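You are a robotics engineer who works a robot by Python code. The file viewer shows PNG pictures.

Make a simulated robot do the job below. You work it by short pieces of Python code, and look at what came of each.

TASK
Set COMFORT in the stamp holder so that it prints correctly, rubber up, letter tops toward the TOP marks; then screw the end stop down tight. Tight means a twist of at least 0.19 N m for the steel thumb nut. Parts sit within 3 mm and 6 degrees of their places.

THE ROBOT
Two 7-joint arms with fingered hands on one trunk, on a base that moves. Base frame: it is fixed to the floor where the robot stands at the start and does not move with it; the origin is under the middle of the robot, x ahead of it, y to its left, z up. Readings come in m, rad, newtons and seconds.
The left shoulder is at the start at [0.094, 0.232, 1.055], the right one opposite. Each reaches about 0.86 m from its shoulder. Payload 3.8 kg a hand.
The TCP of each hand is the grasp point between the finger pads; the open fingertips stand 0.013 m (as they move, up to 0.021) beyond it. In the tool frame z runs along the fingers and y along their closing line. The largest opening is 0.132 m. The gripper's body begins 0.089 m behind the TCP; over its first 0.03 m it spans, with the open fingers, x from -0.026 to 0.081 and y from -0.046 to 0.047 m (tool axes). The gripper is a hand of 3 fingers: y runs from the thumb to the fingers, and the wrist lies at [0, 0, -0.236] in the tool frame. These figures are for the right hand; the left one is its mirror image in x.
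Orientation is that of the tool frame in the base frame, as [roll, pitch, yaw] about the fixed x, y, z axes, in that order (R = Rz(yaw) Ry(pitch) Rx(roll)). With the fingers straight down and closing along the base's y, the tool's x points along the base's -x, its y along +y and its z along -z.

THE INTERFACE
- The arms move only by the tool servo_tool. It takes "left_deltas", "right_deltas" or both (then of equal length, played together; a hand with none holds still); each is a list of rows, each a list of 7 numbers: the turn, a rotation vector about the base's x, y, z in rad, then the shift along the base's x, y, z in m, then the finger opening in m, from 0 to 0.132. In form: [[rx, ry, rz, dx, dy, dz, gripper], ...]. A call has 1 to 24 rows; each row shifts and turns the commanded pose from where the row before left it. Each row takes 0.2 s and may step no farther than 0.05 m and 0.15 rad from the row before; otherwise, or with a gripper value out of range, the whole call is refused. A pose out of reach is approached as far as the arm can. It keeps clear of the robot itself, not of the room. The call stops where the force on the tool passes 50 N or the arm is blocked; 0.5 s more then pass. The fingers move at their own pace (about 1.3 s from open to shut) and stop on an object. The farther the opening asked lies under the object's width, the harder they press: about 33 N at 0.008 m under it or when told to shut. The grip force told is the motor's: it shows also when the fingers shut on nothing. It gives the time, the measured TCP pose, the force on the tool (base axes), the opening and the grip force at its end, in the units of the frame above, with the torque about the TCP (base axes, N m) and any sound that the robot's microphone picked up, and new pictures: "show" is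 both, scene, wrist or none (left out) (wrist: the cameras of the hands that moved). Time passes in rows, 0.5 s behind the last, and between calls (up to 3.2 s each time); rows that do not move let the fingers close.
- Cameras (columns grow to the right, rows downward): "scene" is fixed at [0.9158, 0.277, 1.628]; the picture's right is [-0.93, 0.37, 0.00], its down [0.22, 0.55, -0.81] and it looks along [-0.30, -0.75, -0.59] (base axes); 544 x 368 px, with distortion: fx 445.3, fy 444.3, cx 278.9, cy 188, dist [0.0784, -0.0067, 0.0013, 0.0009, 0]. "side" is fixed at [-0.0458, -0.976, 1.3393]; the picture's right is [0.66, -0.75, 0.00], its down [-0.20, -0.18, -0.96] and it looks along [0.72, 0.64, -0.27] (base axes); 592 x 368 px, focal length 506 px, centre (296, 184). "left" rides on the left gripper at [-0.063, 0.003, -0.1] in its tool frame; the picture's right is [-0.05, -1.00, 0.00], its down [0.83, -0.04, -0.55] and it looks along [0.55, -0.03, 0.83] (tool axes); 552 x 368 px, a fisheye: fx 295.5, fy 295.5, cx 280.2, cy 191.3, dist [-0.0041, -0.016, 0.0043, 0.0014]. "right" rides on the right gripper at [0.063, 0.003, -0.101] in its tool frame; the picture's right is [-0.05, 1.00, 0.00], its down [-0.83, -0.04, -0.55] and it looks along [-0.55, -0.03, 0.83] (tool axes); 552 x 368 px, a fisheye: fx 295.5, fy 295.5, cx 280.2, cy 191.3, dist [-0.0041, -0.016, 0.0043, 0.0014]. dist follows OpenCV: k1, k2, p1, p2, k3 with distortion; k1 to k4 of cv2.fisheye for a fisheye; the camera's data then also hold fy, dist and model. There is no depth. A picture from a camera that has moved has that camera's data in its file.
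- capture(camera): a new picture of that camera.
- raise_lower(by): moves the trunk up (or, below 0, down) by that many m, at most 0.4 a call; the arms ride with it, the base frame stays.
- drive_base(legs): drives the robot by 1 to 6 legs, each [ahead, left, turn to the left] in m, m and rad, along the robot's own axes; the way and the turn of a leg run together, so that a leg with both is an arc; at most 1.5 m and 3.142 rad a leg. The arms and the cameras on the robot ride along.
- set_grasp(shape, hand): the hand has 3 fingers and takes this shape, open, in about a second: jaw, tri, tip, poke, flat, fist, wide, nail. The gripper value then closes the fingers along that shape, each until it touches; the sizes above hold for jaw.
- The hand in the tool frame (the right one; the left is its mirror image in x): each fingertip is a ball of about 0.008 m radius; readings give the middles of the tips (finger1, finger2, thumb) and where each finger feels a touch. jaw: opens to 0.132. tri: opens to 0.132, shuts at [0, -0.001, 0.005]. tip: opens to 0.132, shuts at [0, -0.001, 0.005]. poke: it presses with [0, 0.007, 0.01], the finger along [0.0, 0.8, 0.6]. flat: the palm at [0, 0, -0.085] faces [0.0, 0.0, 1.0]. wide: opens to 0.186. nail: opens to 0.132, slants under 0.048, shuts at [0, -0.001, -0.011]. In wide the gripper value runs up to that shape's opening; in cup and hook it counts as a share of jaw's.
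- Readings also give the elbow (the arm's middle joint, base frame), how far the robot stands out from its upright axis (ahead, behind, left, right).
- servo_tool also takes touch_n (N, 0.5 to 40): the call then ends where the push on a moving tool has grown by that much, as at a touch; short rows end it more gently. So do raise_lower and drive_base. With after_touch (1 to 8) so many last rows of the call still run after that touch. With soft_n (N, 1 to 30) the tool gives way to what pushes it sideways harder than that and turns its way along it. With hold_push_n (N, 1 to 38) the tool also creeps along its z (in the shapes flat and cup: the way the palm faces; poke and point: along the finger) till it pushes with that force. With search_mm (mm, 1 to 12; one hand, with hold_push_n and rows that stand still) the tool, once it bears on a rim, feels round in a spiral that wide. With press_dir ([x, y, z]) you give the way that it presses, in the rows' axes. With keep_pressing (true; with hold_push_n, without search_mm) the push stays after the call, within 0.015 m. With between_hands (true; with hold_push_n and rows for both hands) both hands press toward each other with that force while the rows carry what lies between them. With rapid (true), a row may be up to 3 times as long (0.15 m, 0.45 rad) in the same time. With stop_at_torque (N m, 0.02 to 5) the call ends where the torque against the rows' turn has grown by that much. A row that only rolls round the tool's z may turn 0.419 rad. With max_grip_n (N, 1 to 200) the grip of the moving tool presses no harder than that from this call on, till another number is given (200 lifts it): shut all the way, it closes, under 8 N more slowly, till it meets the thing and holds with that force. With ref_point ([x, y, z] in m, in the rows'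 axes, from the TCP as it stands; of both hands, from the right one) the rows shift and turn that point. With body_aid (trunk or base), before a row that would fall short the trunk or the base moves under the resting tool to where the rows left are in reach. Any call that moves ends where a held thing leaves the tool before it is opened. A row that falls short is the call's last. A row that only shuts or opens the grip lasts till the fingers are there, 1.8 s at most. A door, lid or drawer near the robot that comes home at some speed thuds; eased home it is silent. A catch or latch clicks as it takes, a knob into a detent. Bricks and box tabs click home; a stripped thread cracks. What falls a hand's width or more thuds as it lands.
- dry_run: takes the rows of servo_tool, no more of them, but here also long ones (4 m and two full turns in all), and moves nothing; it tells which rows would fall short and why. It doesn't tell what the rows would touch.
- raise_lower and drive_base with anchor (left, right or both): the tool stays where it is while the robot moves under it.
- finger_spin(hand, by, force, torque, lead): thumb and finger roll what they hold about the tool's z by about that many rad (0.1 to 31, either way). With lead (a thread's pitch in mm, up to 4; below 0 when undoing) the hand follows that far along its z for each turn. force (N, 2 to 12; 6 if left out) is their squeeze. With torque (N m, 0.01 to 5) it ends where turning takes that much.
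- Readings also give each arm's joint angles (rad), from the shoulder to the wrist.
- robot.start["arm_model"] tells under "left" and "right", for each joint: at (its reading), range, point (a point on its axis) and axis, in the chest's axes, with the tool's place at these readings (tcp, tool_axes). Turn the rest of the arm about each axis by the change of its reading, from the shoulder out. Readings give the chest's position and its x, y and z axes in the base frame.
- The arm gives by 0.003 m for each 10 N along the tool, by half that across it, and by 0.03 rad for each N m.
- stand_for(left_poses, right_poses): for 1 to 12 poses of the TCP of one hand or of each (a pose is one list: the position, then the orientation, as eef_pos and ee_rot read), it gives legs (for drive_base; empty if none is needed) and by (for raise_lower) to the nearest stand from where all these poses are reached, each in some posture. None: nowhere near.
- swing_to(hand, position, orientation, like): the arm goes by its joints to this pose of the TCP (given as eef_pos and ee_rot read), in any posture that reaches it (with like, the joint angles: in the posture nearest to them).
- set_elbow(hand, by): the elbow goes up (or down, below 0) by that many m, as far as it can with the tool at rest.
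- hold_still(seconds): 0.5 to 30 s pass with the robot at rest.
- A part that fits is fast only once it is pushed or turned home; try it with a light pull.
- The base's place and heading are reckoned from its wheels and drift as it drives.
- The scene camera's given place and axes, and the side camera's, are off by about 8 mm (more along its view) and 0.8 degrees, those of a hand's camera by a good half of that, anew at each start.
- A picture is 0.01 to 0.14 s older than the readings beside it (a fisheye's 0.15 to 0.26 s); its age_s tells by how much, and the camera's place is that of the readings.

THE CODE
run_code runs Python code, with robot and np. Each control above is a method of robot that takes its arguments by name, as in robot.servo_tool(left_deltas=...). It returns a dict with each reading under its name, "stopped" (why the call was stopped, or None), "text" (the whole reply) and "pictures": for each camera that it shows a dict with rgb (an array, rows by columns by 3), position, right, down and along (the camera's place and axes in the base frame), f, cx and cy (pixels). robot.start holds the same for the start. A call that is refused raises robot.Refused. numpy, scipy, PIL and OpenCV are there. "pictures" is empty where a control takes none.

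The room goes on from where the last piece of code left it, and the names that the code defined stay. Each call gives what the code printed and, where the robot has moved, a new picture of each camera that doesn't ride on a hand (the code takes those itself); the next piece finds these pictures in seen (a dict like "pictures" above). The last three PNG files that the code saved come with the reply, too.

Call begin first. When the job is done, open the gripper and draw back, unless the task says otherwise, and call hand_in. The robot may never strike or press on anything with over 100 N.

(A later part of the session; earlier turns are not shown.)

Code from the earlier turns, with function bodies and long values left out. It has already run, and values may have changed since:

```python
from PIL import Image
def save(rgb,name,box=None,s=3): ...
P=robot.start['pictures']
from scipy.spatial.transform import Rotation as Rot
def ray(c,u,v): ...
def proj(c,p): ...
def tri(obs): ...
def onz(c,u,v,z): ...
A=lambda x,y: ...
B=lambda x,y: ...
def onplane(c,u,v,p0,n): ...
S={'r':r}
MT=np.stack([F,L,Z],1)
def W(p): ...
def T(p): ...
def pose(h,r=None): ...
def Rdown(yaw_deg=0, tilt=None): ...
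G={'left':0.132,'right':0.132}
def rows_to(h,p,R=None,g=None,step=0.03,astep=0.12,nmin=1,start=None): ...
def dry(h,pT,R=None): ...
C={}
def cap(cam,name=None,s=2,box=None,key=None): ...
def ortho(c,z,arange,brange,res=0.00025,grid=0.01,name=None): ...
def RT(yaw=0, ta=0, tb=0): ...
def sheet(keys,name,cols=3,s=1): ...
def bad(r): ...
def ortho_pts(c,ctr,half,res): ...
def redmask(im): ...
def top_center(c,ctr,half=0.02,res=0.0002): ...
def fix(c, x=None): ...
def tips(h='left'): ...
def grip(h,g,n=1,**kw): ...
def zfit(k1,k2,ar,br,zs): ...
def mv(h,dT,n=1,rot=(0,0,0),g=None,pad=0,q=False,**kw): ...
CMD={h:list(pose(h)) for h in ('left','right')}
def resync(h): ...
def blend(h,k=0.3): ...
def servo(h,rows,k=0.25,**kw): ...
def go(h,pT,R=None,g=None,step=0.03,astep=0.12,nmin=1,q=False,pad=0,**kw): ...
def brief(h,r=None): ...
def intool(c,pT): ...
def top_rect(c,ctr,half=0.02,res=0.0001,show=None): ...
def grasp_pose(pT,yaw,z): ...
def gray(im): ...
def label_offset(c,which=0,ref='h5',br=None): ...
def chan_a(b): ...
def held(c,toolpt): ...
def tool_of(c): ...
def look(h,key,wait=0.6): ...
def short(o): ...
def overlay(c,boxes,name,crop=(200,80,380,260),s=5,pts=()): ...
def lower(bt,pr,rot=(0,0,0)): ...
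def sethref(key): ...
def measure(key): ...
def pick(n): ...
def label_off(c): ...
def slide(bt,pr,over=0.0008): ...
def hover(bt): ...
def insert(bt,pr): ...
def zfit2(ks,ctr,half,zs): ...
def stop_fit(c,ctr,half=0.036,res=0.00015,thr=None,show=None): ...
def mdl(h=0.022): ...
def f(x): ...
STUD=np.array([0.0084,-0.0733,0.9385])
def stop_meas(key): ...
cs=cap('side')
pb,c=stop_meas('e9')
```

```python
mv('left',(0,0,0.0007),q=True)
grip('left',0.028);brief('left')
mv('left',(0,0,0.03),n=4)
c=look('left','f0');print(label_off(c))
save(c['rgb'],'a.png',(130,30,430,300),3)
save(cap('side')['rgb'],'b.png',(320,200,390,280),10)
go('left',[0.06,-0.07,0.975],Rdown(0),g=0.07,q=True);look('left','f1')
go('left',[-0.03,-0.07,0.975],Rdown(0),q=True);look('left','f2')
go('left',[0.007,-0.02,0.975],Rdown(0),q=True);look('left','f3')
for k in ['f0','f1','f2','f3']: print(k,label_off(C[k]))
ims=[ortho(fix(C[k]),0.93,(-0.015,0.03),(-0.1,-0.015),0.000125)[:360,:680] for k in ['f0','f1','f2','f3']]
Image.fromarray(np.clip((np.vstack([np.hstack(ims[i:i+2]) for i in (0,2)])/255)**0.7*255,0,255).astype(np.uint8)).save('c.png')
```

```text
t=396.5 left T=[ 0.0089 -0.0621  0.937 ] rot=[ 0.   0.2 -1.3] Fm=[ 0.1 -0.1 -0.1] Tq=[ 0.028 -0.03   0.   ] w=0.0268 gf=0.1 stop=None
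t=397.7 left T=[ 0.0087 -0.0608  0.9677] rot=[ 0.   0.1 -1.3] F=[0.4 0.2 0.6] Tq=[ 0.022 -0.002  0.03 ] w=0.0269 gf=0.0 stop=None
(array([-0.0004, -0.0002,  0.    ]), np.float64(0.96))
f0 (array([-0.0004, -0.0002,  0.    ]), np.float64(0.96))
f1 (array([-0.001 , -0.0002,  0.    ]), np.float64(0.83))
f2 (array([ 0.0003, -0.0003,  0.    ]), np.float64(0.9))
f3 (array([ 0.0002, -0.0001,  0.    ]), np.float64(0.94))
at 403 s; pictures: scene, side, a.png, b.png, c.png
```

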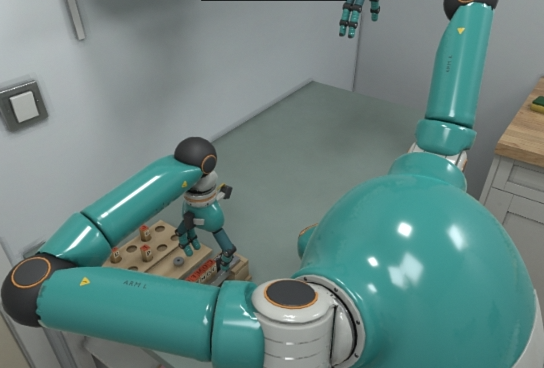

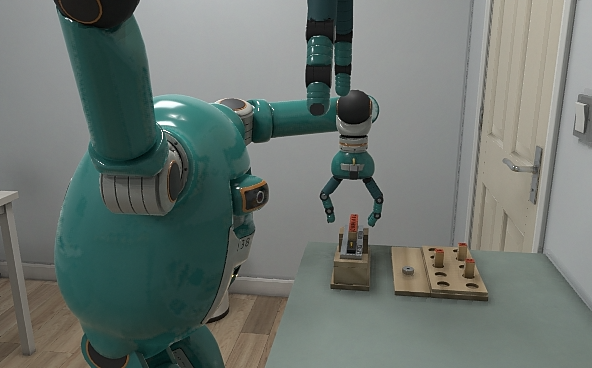

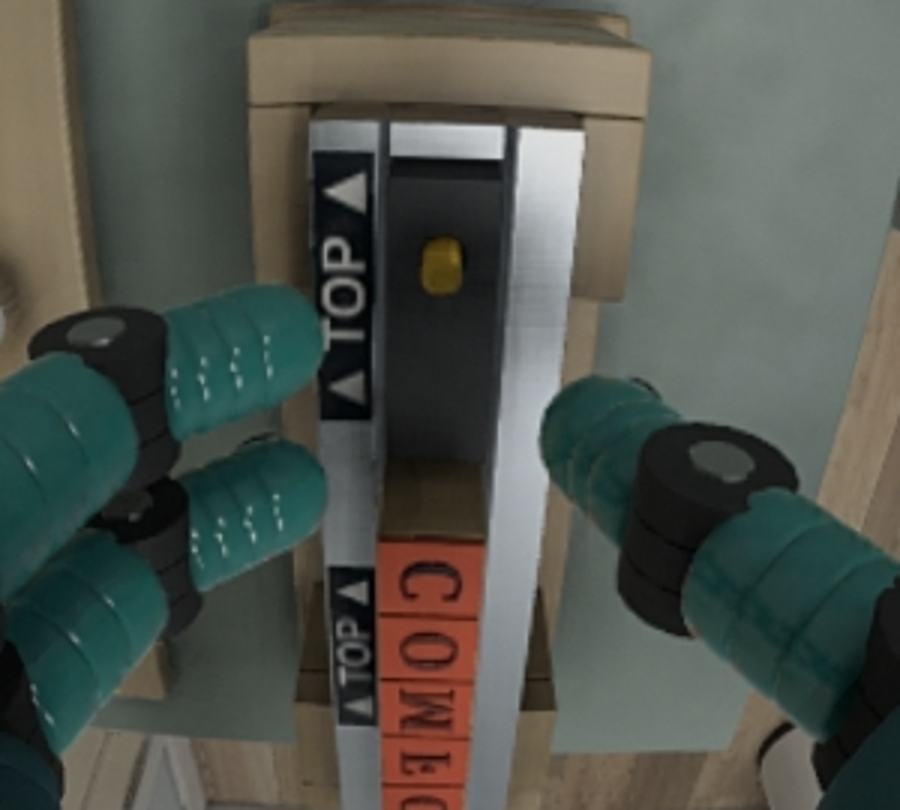

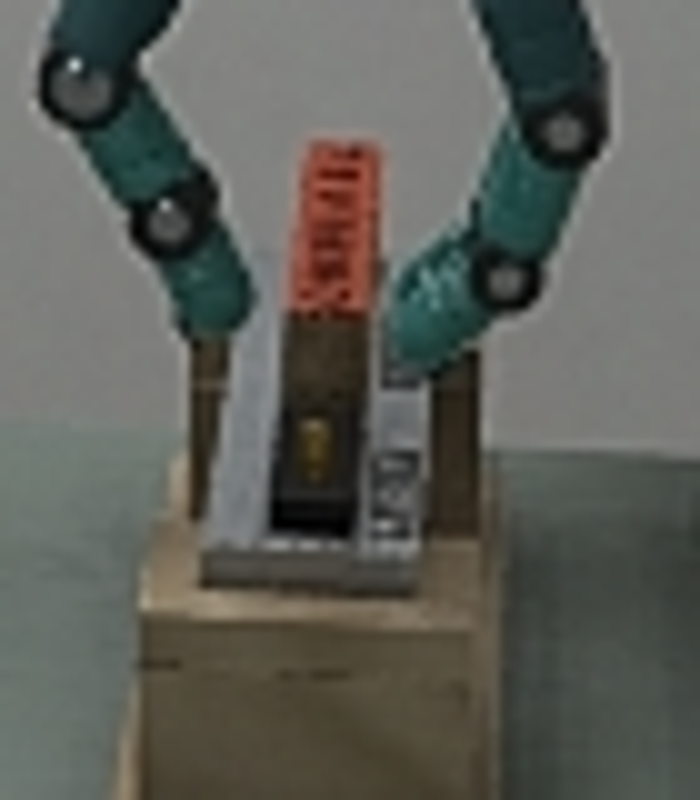

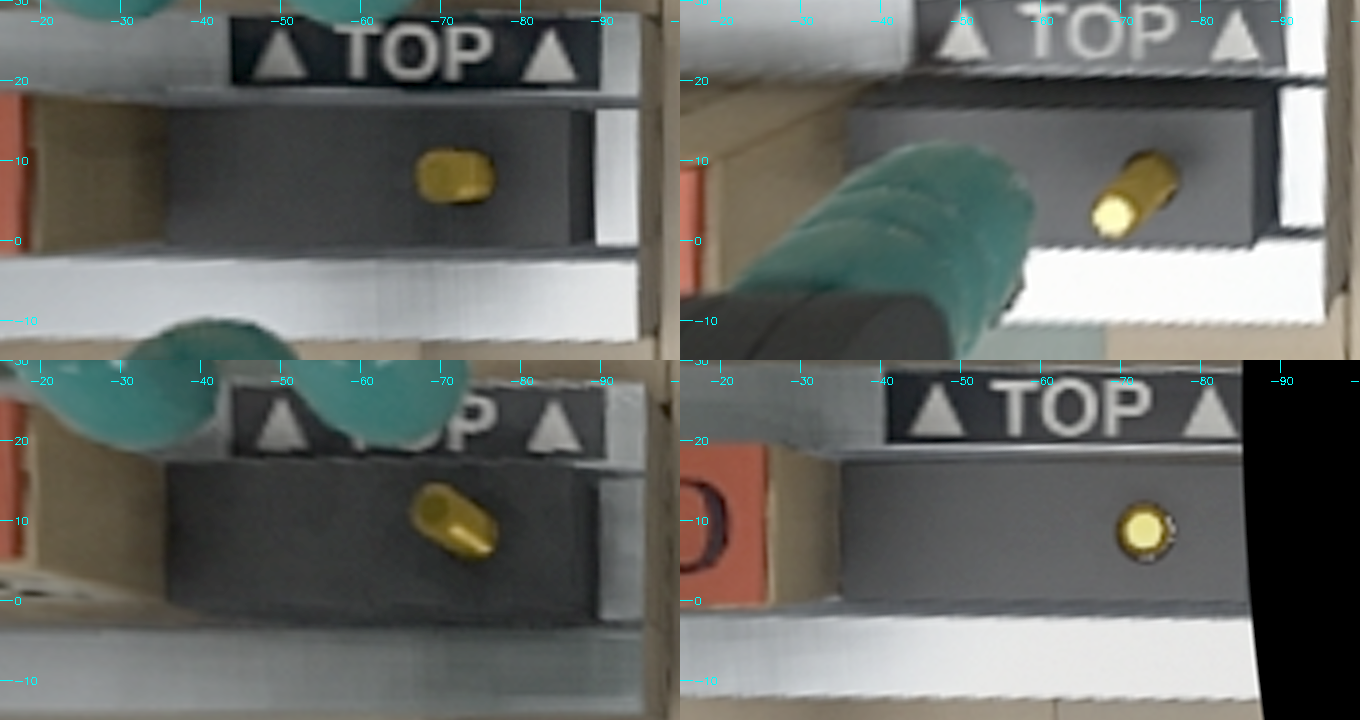

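```python
NUT=np.array([0.129,-0.041,0.8742])
go('left',[0.05,-0.04,0.99],Rdown(0),q=True)
go('left',[0.127,-0.041,0.98],Rdown(0),g=0.034,q=True)
go('left',[0.127,-0.041,0.90],Rdown(0),step=0.02)
c=look('left','n0');h,q=stop_fit(fix(c),NUT);print(h,q,intool(c,h))
d=MT.T@(c['tool'][1]@(intool(c,h)-np.array([0.0,0.002,0.0])));print(d)
mv('left',(d[0],d[1],0.882-T(c['tool'][0])[2]),n=3)
c=look('left','n1');h,q=stop_fit(fix(c),NUT);print(h,q,intool(c,h))
mv('left',(0,0,-0.008),n=10,touch_n=2.5)
c=look('left','n2');brief('left');h,q=stop_fit(fix(c),NUT);print(h,q,intool(c,h))
save(c['rgb'],'a.png',(130,30,430,300),3)
save(cap('side')['rgb'],'b.png',(375,230,445,300),10)
```

```text
t=406.3 left T=[ 0.126  -0.042   0.8977] rot=[0.1 0.  0.1] F=[ 0.2  0.3 -0.2] Tq=[-0.02   0.025 -0.04 ] w=0.0345 gf=0.2 stop=None
[ 0.128  -0.0419  0.8742] 0.56012964 [0.0004 0.0037 0.0233]
[ 0.0016  0.0004 -0.0233]
t=407.7 left T=[ 0.1271 -0.0408  0.8826] rot=[-0.   0.1  0.3] F=[-0.6  0.9  0.6] Tq=[-0.006  0.028 -0.01 ] w=0.0349 gf=0.0 stop=None
[ 0.1286 -0.0408  0.8742] 0.50619173 [0.0002 0.0024 0.0097]
t=410.5 left T=[ 0.1284 -0.0403  0.8769] rot=[ 0.  -0.   0.3] F=[-0.1  1.4  1.3] Tq=[ 0.012 -0.055  0.01 ] w=0.0349 gf=0.0 stop=None
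   > left_touch: [[-0.0111, 0.0243, 0.0135], [0.012, 0.0231, 0.0142], -]
t=411.1 left T=[ 0.1282 -0.0403  0.8769] rot=[ 0.  -0.1  0.3] Fm=[-0.   0.3  1.6] Tq=[ 0.001 -0.072  0.03 ] w=0.0348 gf=0.1 stop=None
   > left_touch: [[-0.0106, 0.0247, 0.0134], [0.0118, 0.0249, 0.0141], -]
[ 0.1292 -0.0413  0.8742] 0.527781 [0.0006 0.002  0.0029]
at 411 s; pictures: scene, side, a.png, b.png
```

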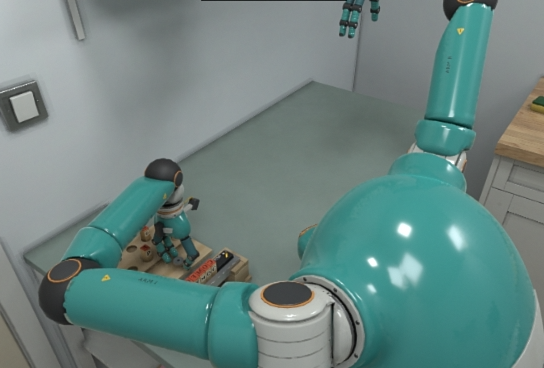

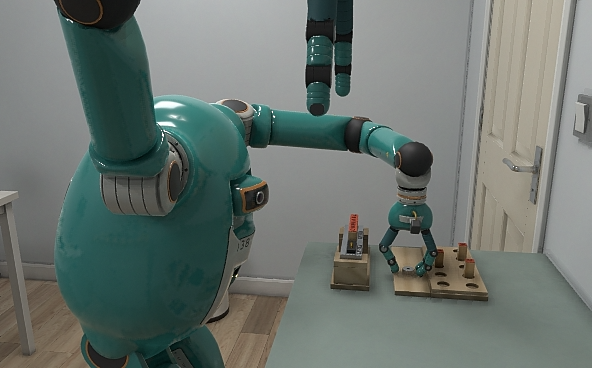

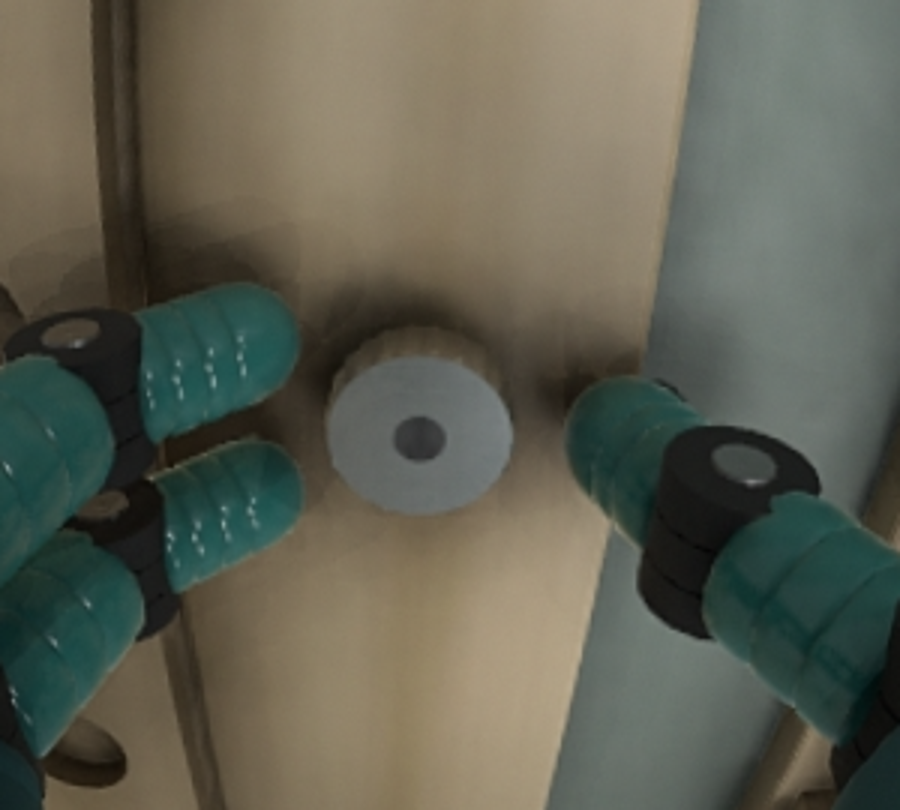

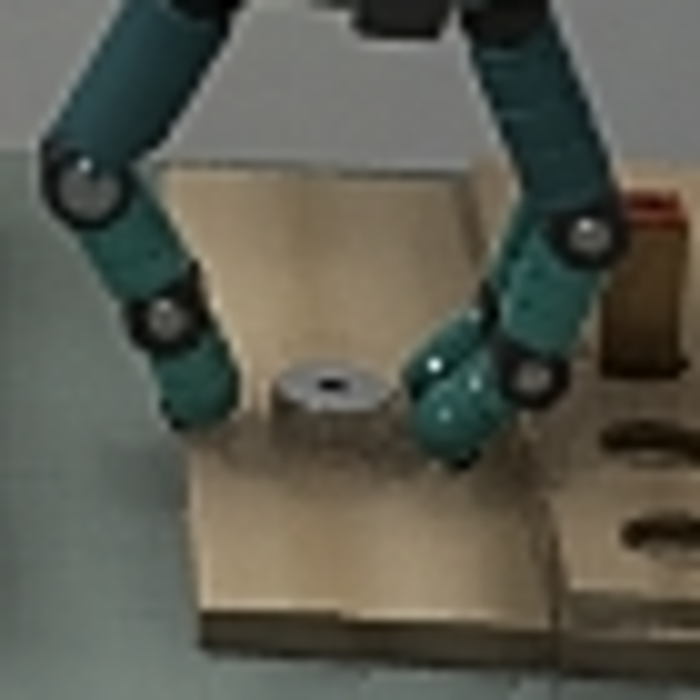

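```python
mv('left',(0,0,0.0003),q=True)
grip('left',0.0,max_grip_n=7)
c=look('left','n3',1.0);brief('left');h,q=stop_fit(fix(c),NUT);print(h,q,intool(c,h),tips());NT=intool(c,h)
save(c['rgb'],'a.png',(200,100,360,240),5)
mv('left',(0,0,0.008),n=4)
c=look('left','n4');brief('left');h,q=stop_fit(fix(c),T(c['tool'][0]+c['tool'][1]@NT));print(h,q,intool(c,h))
save(c['rgb'],'b.png',(200,100,360,240),5)
save(cap('side')['rgb'],'c.png',(375,230,445,300),10)
```

```text
t=413.3 left T=[ 0.1283 -0.0404  0.8768] rot=[ 0.  -0.   0.3] Fm=[0.4 0.3 1.4] Tq=[ 0.006 -0.028  0.02 ] w=0.0182 gf=7.4 stop=None
   > left_touch: [[-0.0081, 0.0137, 0.0076], [0.0079, 0.0132, 0.0064], [-0.0008, -0.0097, 0.0047]]
[ 0.1301 -0.0413  0.8742] 0.4613824 [0.0006 0.0028 0.0027] [[-0.012   0.0168  0.0052]
 [ 0.0119  0.0177  0.0047]
 [-0.0007 -0.0171  0.0037]]
t=414.6 left T=[ 0.1272 -0.0412  0.8837] rot=[ 0.  -0.   0.3] F=[ 0.5 -0.3 -0.2] Tq=[ 0.002  0.022 -0.01 ] w=0.0182 gf=7.4 stop=None
   > left_touch: [[-0.0069, 0.0118, 0.005], [0.0061, 0.0139, 0.0047], [-0.0004, -0.0107, 0.0035]]
t=415.2 left T=[ 0.1274 -0.0412  0.8838] rot=[ 0.  -0.   0.3] Fm=[-0.1 -0.3 -0.2] Tq=[-0.011  0.019 -0.01 ] w=0.0182 gf=6.9 stop=None
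   > left_touch: [[-0.0068, 0.0116, 0.0051], [0.0075, 0.0132, 0.0052], [0.0, -0.0103, 0.0045]]
[ 0.1304 -0.0409  0.8813] 0.46864986 [0.0006 0.0028 0.0027]
at 415 s; pictures: scene, side, a.png, b.png, c.png
```

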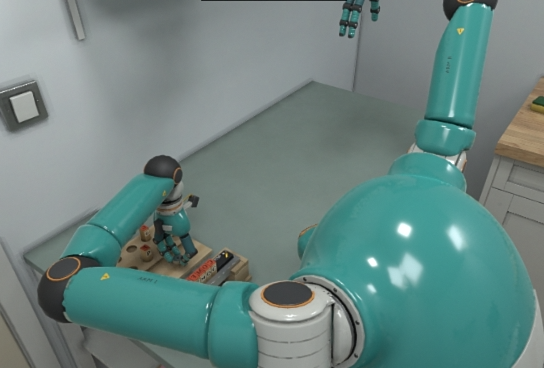

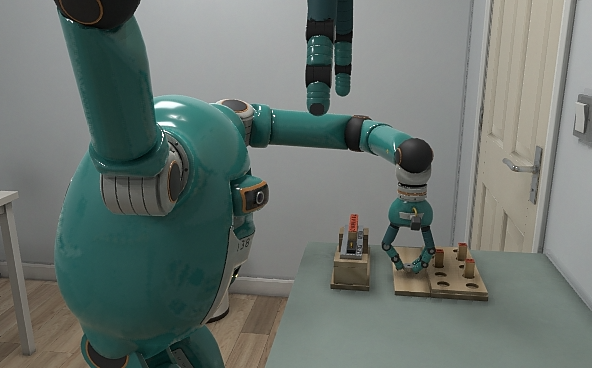

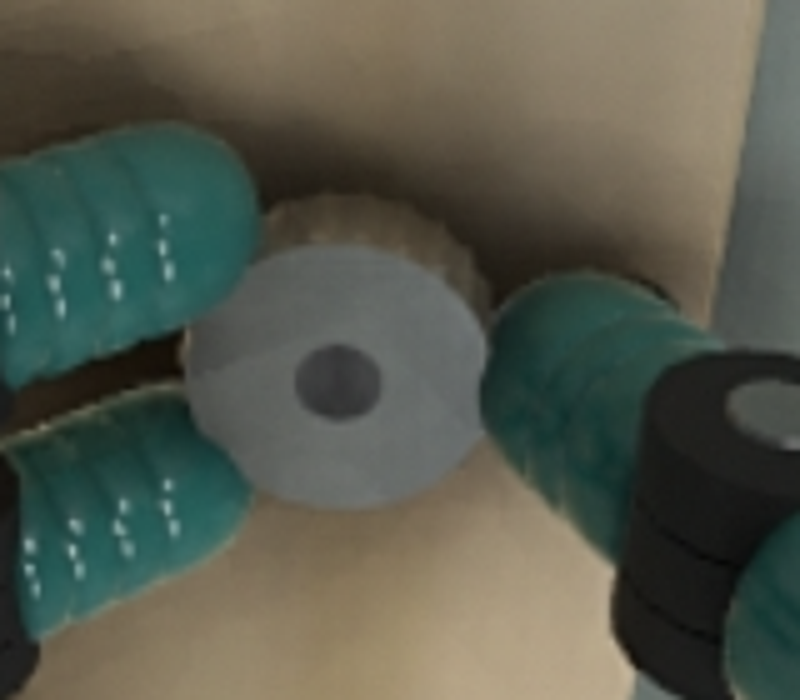

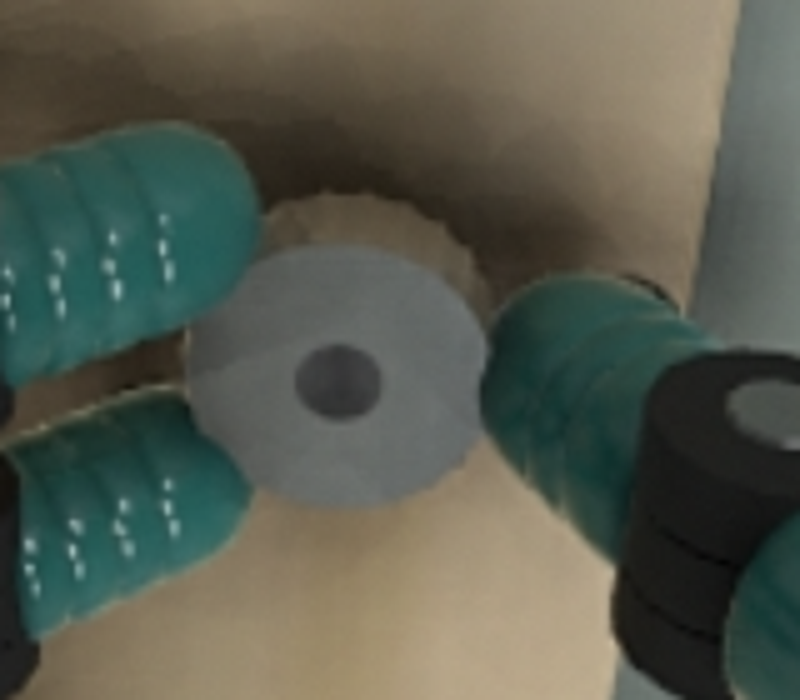

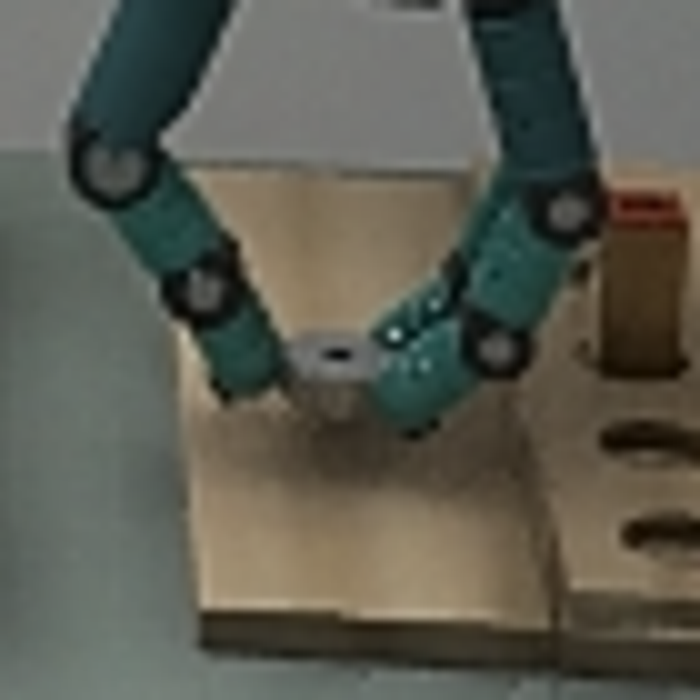

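```python
NB=np.array([0.0003,0.0028,0.0144])
def nut_meas(key,quiet=False):
    c=look('left',key);d,q=label_off(c);pt,Rt=c['tool']
    h,_=stop_fit(fix(c),T(pt+Rt@NT))
    pb=T(pt+Rt@NB)-d
    print('label',d,q,'hole in tool',intool(c,h),'bottom ref',pb,'err',((pb-STUD)*1000).round(2));return pb,c
go('left',[0.127,-0.045,0.985],step=0.02,q=True)
go('left',[0.0055,-0.0735,0.985],Rdown(0),step=0.02)
pb,c=nut_meas('n5')
mv('left',(STUD[0]-pb[0],STUD[1]-pb[1],0.95-pb[2]),n=3)
pb,c=nut_meas('n6')
mv('left',(STUD[0]-pb[0]+0.0002,STUD[1]-pb[1],0.942-pb[2]),n=3,touch_n=2)
pb,c=nut_meas('n7')
save(c['rgb'],'a.png',(130,30,430,300),3)
save(cap('side')['rgb'],'b.png',(320,200,390,280),10)
```

```text
t=418.7 left T=[ 0.0066 -0.0713  0.9838] rot=[-0.  -0.1 -0.3] F=[0.1 0.8 0.1] Tq=[-0.036 -0.001  0.02 ] w=0.0182 gf=6.9 stop=None
   > left_touch: [[-0.0065, 0.0127, 0.0049], [0.0071, 0.0124, 0.0048], [-0.0002, -0.0104, 0.0043]]
label [-0.0002  0.0004  0.    ] 0.94 hole in tool [0.0006 0.0028 0.0027] bottom ref [ 0.0087 -0.0715  0.9701] err [ 0.32  1.77 31.58]
t=420.4 left T=[ 0.0053 -0.074   0.9634] rot=[-0.1 -0.1 -0.4] F=[ 1.2 -1.  -1.2] Tq=[ 0.019  0.011 -0.01 ] w=0.0182 gf=7.2 stop=None
   > left_touch: [[-0.0066, 0.0117, 0.0043], [0.0068, 0.012, 0.0044], [0.0001, -0.0095, 0.0042]]
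label [-0.0004  0.0001  0.    ] 0.89 hole in tool [0.0006 0.0028 0.0027] bottom ref [ 0.0086 -0.0749  0.9503] err [ 0.18 -1.61 11.79]
t=421.9 left T=[ 0.0039 -0.0736  0.9546] rot=[-0.1 -0.  -0.4] F=[ 0.9 -0.1 -0.1] Tq=[0.   0.   0.01] w=0.0182 gf=6.9 stop=None
   > left_touch: [[-0.0068, 0.0124, 0.0056], [0.0071, 0.0118, 0.0045], [-0.0006, -0.01, 0.0037]]
label [0.0003 0.0007 0.    ] 0.86 hole in tool [0.0006 0.0028 0.0027] bottom ref [ 0.0078 -0.0744  0.9423] err [-0.55 -1.09  3.75]
at 423 s; pictures: scene, side, a.png, b.png
```

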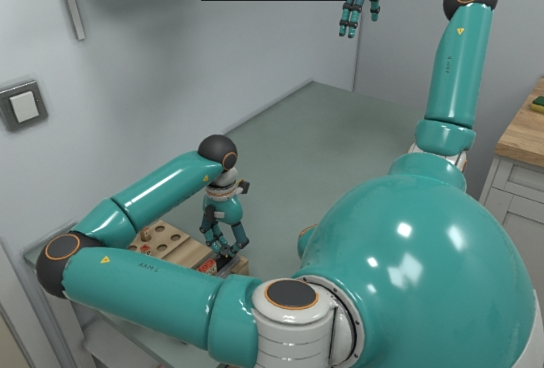

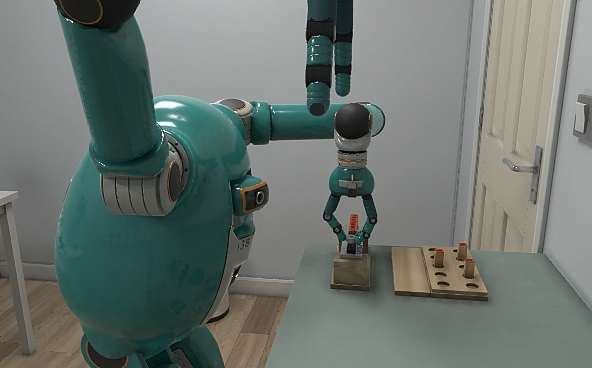

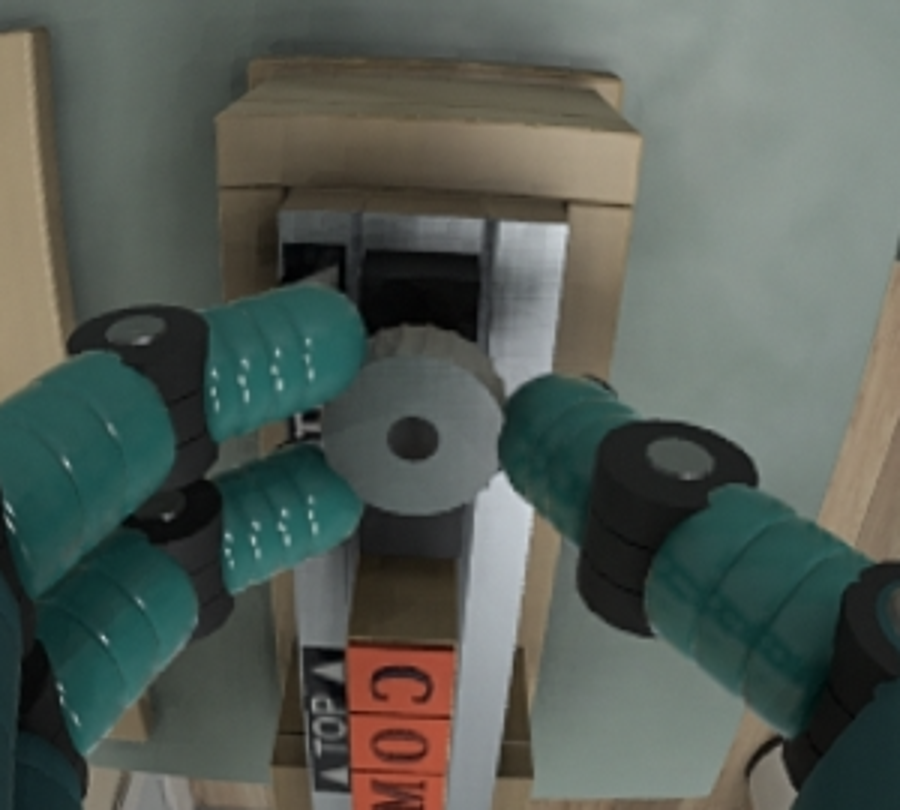

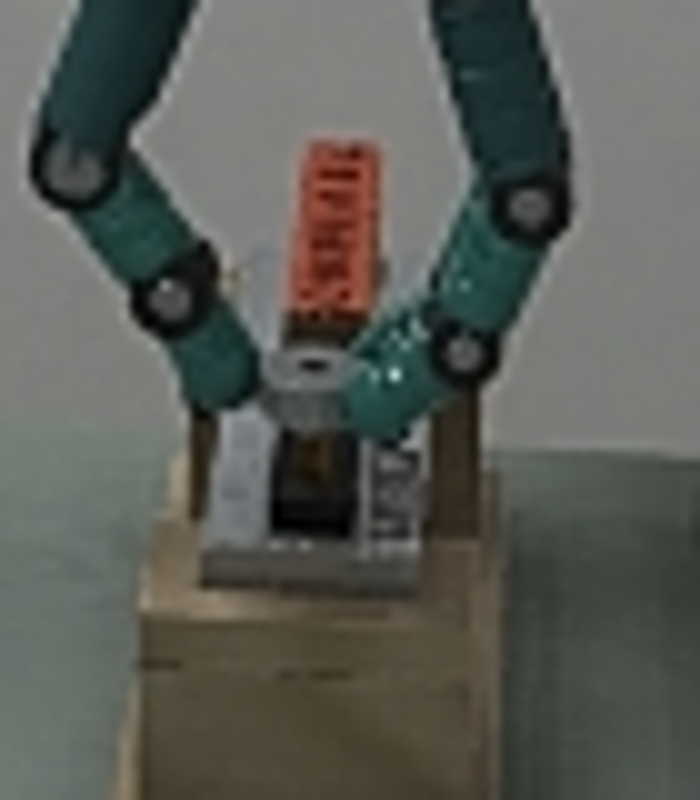

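```python
for it in range(3):
    e=STUD+np.array([0.0002,0,0])-pb
    if np.hypot(*e[:2])<0.00035: break
    mv('left',(e[0]*0.9,e[1]*0.9,0),n=2,pad=1,q=True)
    pb,c=nut_meas('n7')
mv('left',(0,0,-0.009),n=14,touch_n=2)
pb,c=nut_meas('n8');brief('left')
save(c['rgb'],'a.png',(130,30,430,300),3)
save(cap('side')['rgb'],'b.png',(320,200,390,280),10)
```

```text
label [-0.0002 -0.0017  0.    ] 0.88 hole in tool [0.0006 0.0028 0.0027] bottom ref [ 0.0085 -0.071   0.9408] err [0.09 2.28 2.25]
label [-0.0005 -0.0004  0.    ] 0.87 hole in tool [0.0006 0.0028 0.0027] bottom ref [ 0.0084 -0.0742  0.9415] err [ 0.   -0.88  2.95]
label [-0.0002  0.0007  0.    ] 0.88 hole in tool [0.0006 0.0028 0.0027] bottom ref [ 0.0093 -0.0728  0.941 ] err [0.88 0.53 2.5 ]
t=429.8 left T=[ 0.0053 -0.0737  0.9476] rot=[-0.1 -0.  -0.4] F=[-0.9 -0.3 -0.4] Tq=[ 0.008 -0.005 -0.04 ] w=0.0186 gf=6.6 stop=stopped in row 14 (left hand): the force on the tool changed by as much as was asked; the commanded pose now lies on the row's line, as far along as the tool got
   > left_touch: [[-0.0071, 0.0126, 0.0037], [0.007, 0.0119, 0.0052], [0.0005, -0.01, 0.0039]]
   > stopped in row 14 (left hand): the force on the tool changed by as much as was asked; the commanded pose now lies on the row's line, as far along as the tool got
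label [-0.0006  0.0017  0.    ] 0.87 hole in tool [0.0005 0.0024 0.0027] bottom ref [ 0.0087 -0.0746  0.9347] err [ 0.3  -1.31 -3.81]
t=430.4 left T=[ 0.0054 -0.0736  0.9479] rot=[-0.1 -0.  -0.4] Fm=[ 0.2  0.3 -2.1] Tq=[-0.014 -0.003  0.01 ] w=0.0186 gf=7.2 stop=None
   > left_touch: [[-0.0073, 0.0124, 0.0042], [0.0077, 0.0119, 0.0051], [-0.0007, -0.0116, 0.0044]]
at 430 s; pictures: scene, side, a.png, b.png
```

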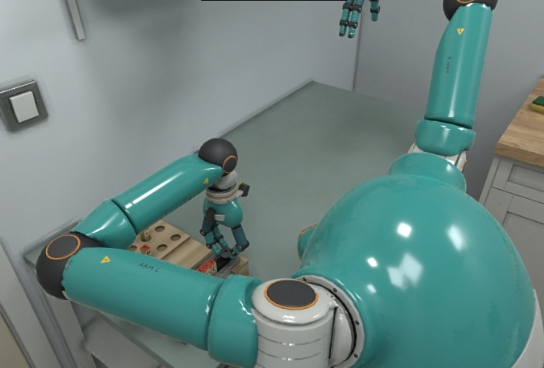

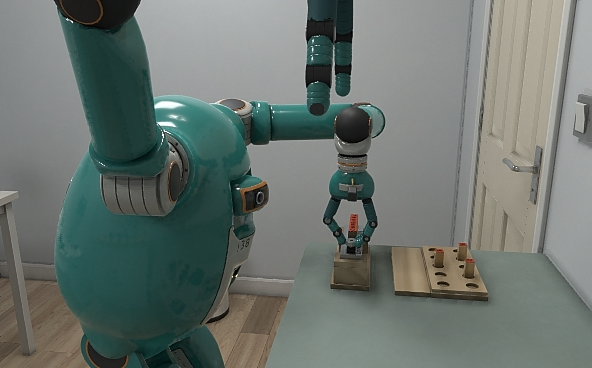

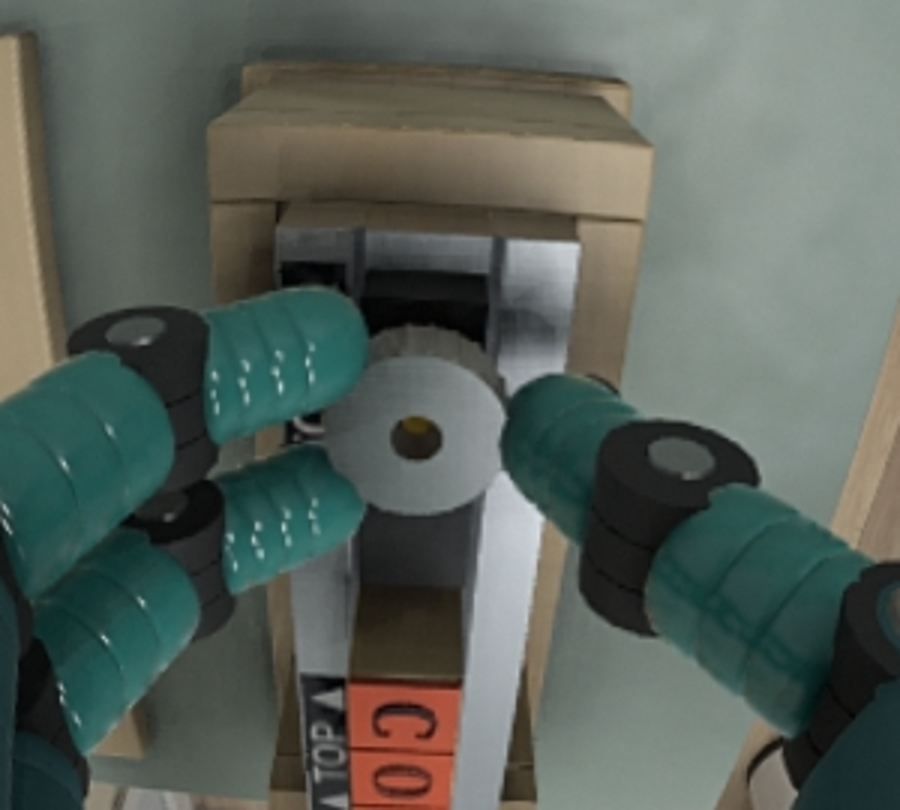

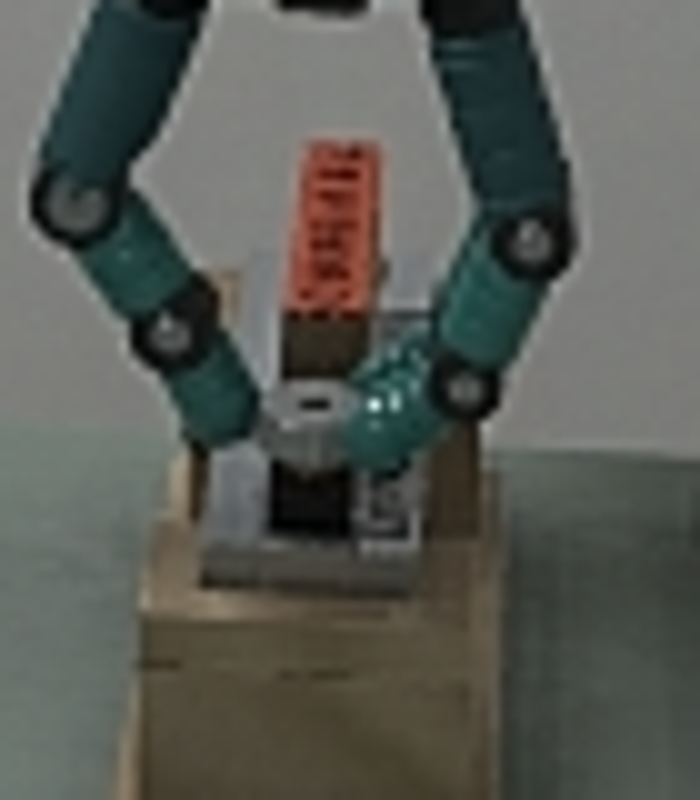

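```python
def yaw_of(R): 
    y=MT.T@R[:,1];return np.degrees(np.arctan2(y[1],y[0]))
PIV=np.array([0.0003,0.0025,0.0])
def turn(deg,dz=0.0,per=8.0,g=None,pad=0,q=False,**kw):
    p,R=CMD['left'];n=int(np.ceil(abs(deg)/per));piv=p+R@PIV
    rv=np.array([0,0,np.radians(deg)/n]);Rs=Rot.from_rotvec(rv).as_matrix();rows=[];g=G['left'] if g is None else g
    for i in range(n):
        pn=piv+Rs@(p-piv);rows.append(list(rv)+list(pn-p+[0,0,dz/n])+[g]);p=pn
    r=servo('left',rows+[[0]*6+[g]]*pad,**kw)
    if not q or bad(r): brief('left')
    return r
dry('left',T(CMD['left'][0]),Rdown(-58))
mv('left',(0,0,-0.0006),pad=2)
r=turn(-50,dz=-0.0002,per=5,stop_at_torque=0.15)
c=look('left','u0');brief('left');print(label_off(c))
save(c['rgb'],'a.png',(130,30,430,300),3)
save(cap('side')['rgb'],'b.png',(320,200,390,280),10)
```

```text
every row is in reach
left fingertips at the last pose, as now bent (base frame): [[0.749, -0.426, 0.944], [0.77, -0.437, 0.943], [0.773, -0.402, 0.944]]
t=431.0 left T=[ 0.0054 -0.0736  0.9476] rot=[-0.1 -0.  -0.4] Fm=[ 0.1 -0.2 -0.6] Tq=[-0.014  0.033  0.02 ] w=0.0186 gf=6.8 stop=None
   > left_touch: [[-0.0063, 0.012, 0.0039], [0.0072, 0.0124, 0.0044], [0.0007, -0.0113, 0.0036]]
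t=433.4 left T=[ 0.0064 -0.0724  0.9482] rot=[ -0.3  -0.1 -50.1] F=[ 1.1 -0.3 -0.3] Tq=[-0.017  0.011  0.01 ] w=0.017 gf=5.0 stop=None
   > left_touch: [[-0.0082, 0.0117, 0.0047], [0.0067, 0.012, 0.005], [-0.0004, -0.0112, 0.0039]]
t=434.0 left T=[ 0.0064 -0.0724  0.9482] rot=[ -0.3  -0.1 -50.1] Fm=[ 0.3 -0.1 -0. ] Tq=[-0.014 -0.003  0.02 ] w=0.017 gf=4.8 stop=None
   > left_touch: [[-0.0085, 0.012, 0.005], [0.0072, 0.0122, 0.0052], [-0.0015, -0.0108, 0.0043]]
NO LABEL
(array([0., 0., 0.]), np.float64(0.7))
at 434 s; pictures: scene, side, a.png, b.png
```

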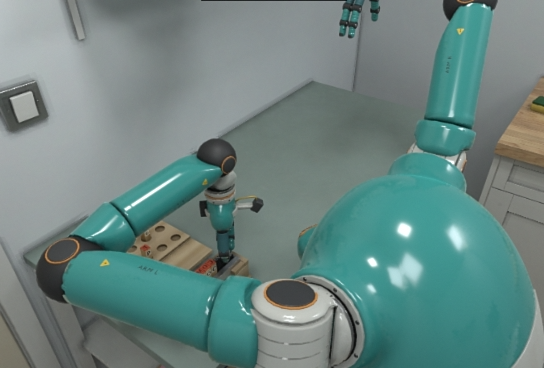

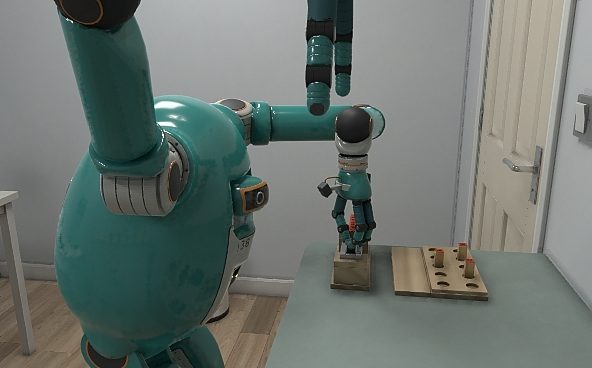

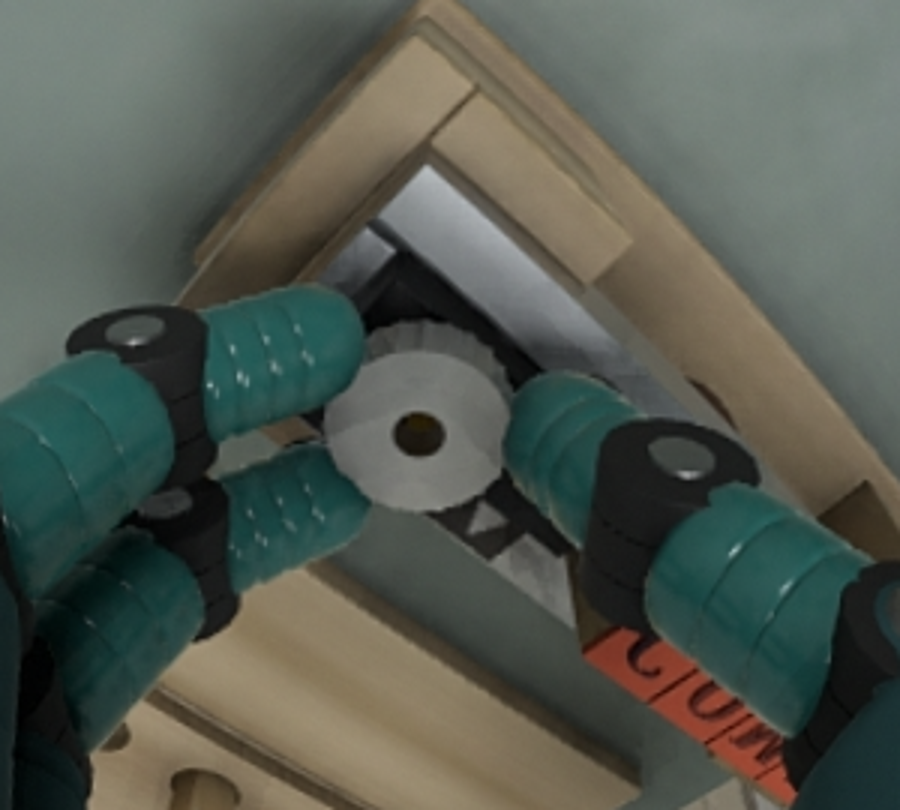

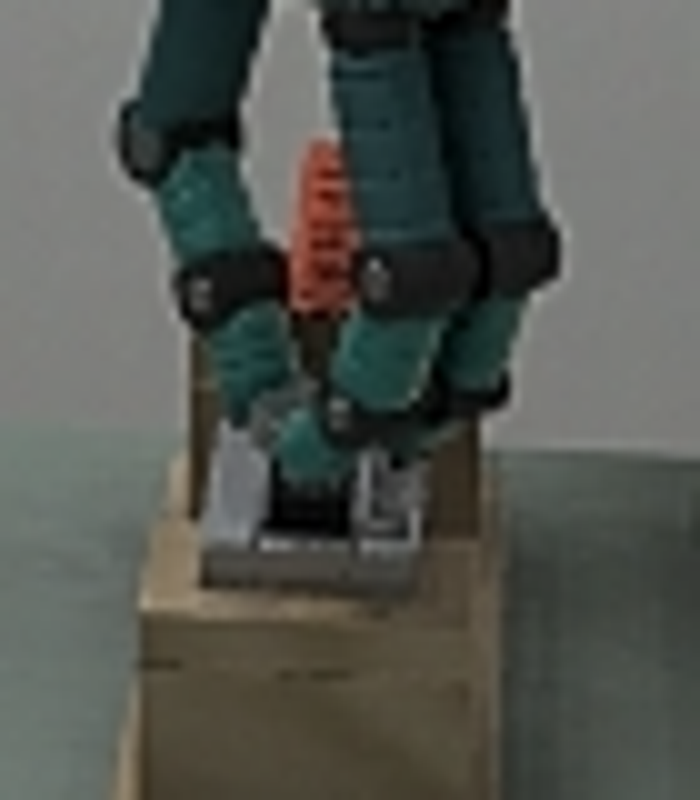

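```python
AX=np.array([0.0081,-0.0731])
def tcp_at(yaw,z): return T(W([AX[0],AX[1],z])-Rdown(yaw)@PIV)
def nut_height(key):
    c=look('left',key);d,q=label_off(c);cf=fix(c)
    h,s=stop_fit(cf,[AX[0],AX[1],0.944]);o=T(cf['position']);v=h-o
    ax=STUD[:2]+d[:2];t=((ax-o[:2])@v[:2])/(v[:2]@v[:2]);p=o+t*v
    print('  nut top z %.4f'%p[2],'lateral',((p[:2]-ax)*1000).round(2),'label',d,q,'blob',round(float(s),2));return p[2],c
TOT=[50.0]
def stroke(z,y0=35,y1=-52,gn=8,lim=0.12,per=6,meas=False):
    grip('left',0.028)
    if meas:
        r=go('left',tcp_at(0,z),Rdown(0),astep=0.14,q=True,touch_n=4);assert not bad(r)
        nut_height('u1')
    r=go('left',tcp_at(y0,z),Rdown(y0),astep=0.14,q=True,touch_n=4);assert not bad(r)
    grip('left',0.0,max_grip_n=gn,n=1)
    for _ in range(3):
        if S['r']['left_grip_force']>0.6*gn: break
        S['r']=robot.hold_still(seconds=0.5)
    brief('left');ya=yaw_of(pose('left')[1])
    r=turn(y1-y0,dz=(y1-y0)/360*0.001,per=per,stop_at_torque=lim,pad=2)
    TOT[0]+=ya-yaw_of(pose('left')[1]);print('  total deg',round(TOT[0]))
    return r
r=stroke(0.947,meas=True)
if not bad(r): r=stroke(0.9468,meas=True)
save(C['u1']['rgb'],'a.png',(130,30,430,300),3)
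save(cap('left')['rgb'],'b.png',(130,30,430,300),3)
```

```text
nut top z 0.9462 lateral [-0.02 -0.  ] label [-0.0012 -0.0012  0.    ] 0.87 blob 1.12
t=440.1 left T=[ 0.0072 -0.0744  0.9476] rot=[ 0.2 -0.1 35. ] Fm=[-0.3 -0.3  0.2] Tq=[ 0.008 -0.005 -0.02 ] w=0.0152 gf=5.5 stop=None
   > left_touch: [[-0.0082, 0.0097, 0.0057], [0.0082, 0.0099, 0.0048], [0.0, -0.0114, 0.005]]
t=443.7 left T=[ 0.0075 -0.0718  0.9468] rot=[  0.   -0.1 -52.1] Fm=[-0.3 -3.5  0.2] Tq=[-0.022  0.002  0.06 ] w=0.0172 gf=7.8 stop=None
   > left_touch: [[-0.009, 0.0112, 0.005], [0.0075, 0.0112, 0.0055], [-0.0007, -0.0109, 0.0045]]
  total deg 137
  nut top z 0.9448 lateral [ 0.08 -0.  ] label [-0.0002 -0.0006  0.    ] 0.85 blob 1.02
t=450.4 left T=[ 0.0058 -0.0748  0.9458] rot=[ 0.3 -0.1 34.7] Fm=[ 0.2 -0.7  0. ] Tq=[ 0.029 -0.066 -0.04 ] w=0.0156 gf=7.9 stop=None
   > left_touch: [[-0.0079, 0.0105, 0.006], [0.0081, 0.0111, 0.0045], [-0.0002, -0.01, 0.0031]]
t=453.9 left T=[ 0.0084 -0.0728  0.9471] rot=[ -0.4  -0.4 -52.2] Fm=[-0.6 -3.4 -0.2] Tq=[-0.028  0.03   0.06 ] w=0.0156 gf=8.1 stop=None
   > left_touch: [[-0.0083, 0.0132, 0.0064], [0.0079, 0.0111, 0.0054], [0.0008, -0.0098, 0.0037]]
  total deg 224
at 454 s; pictures: scene, side, a.png, b.png
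```

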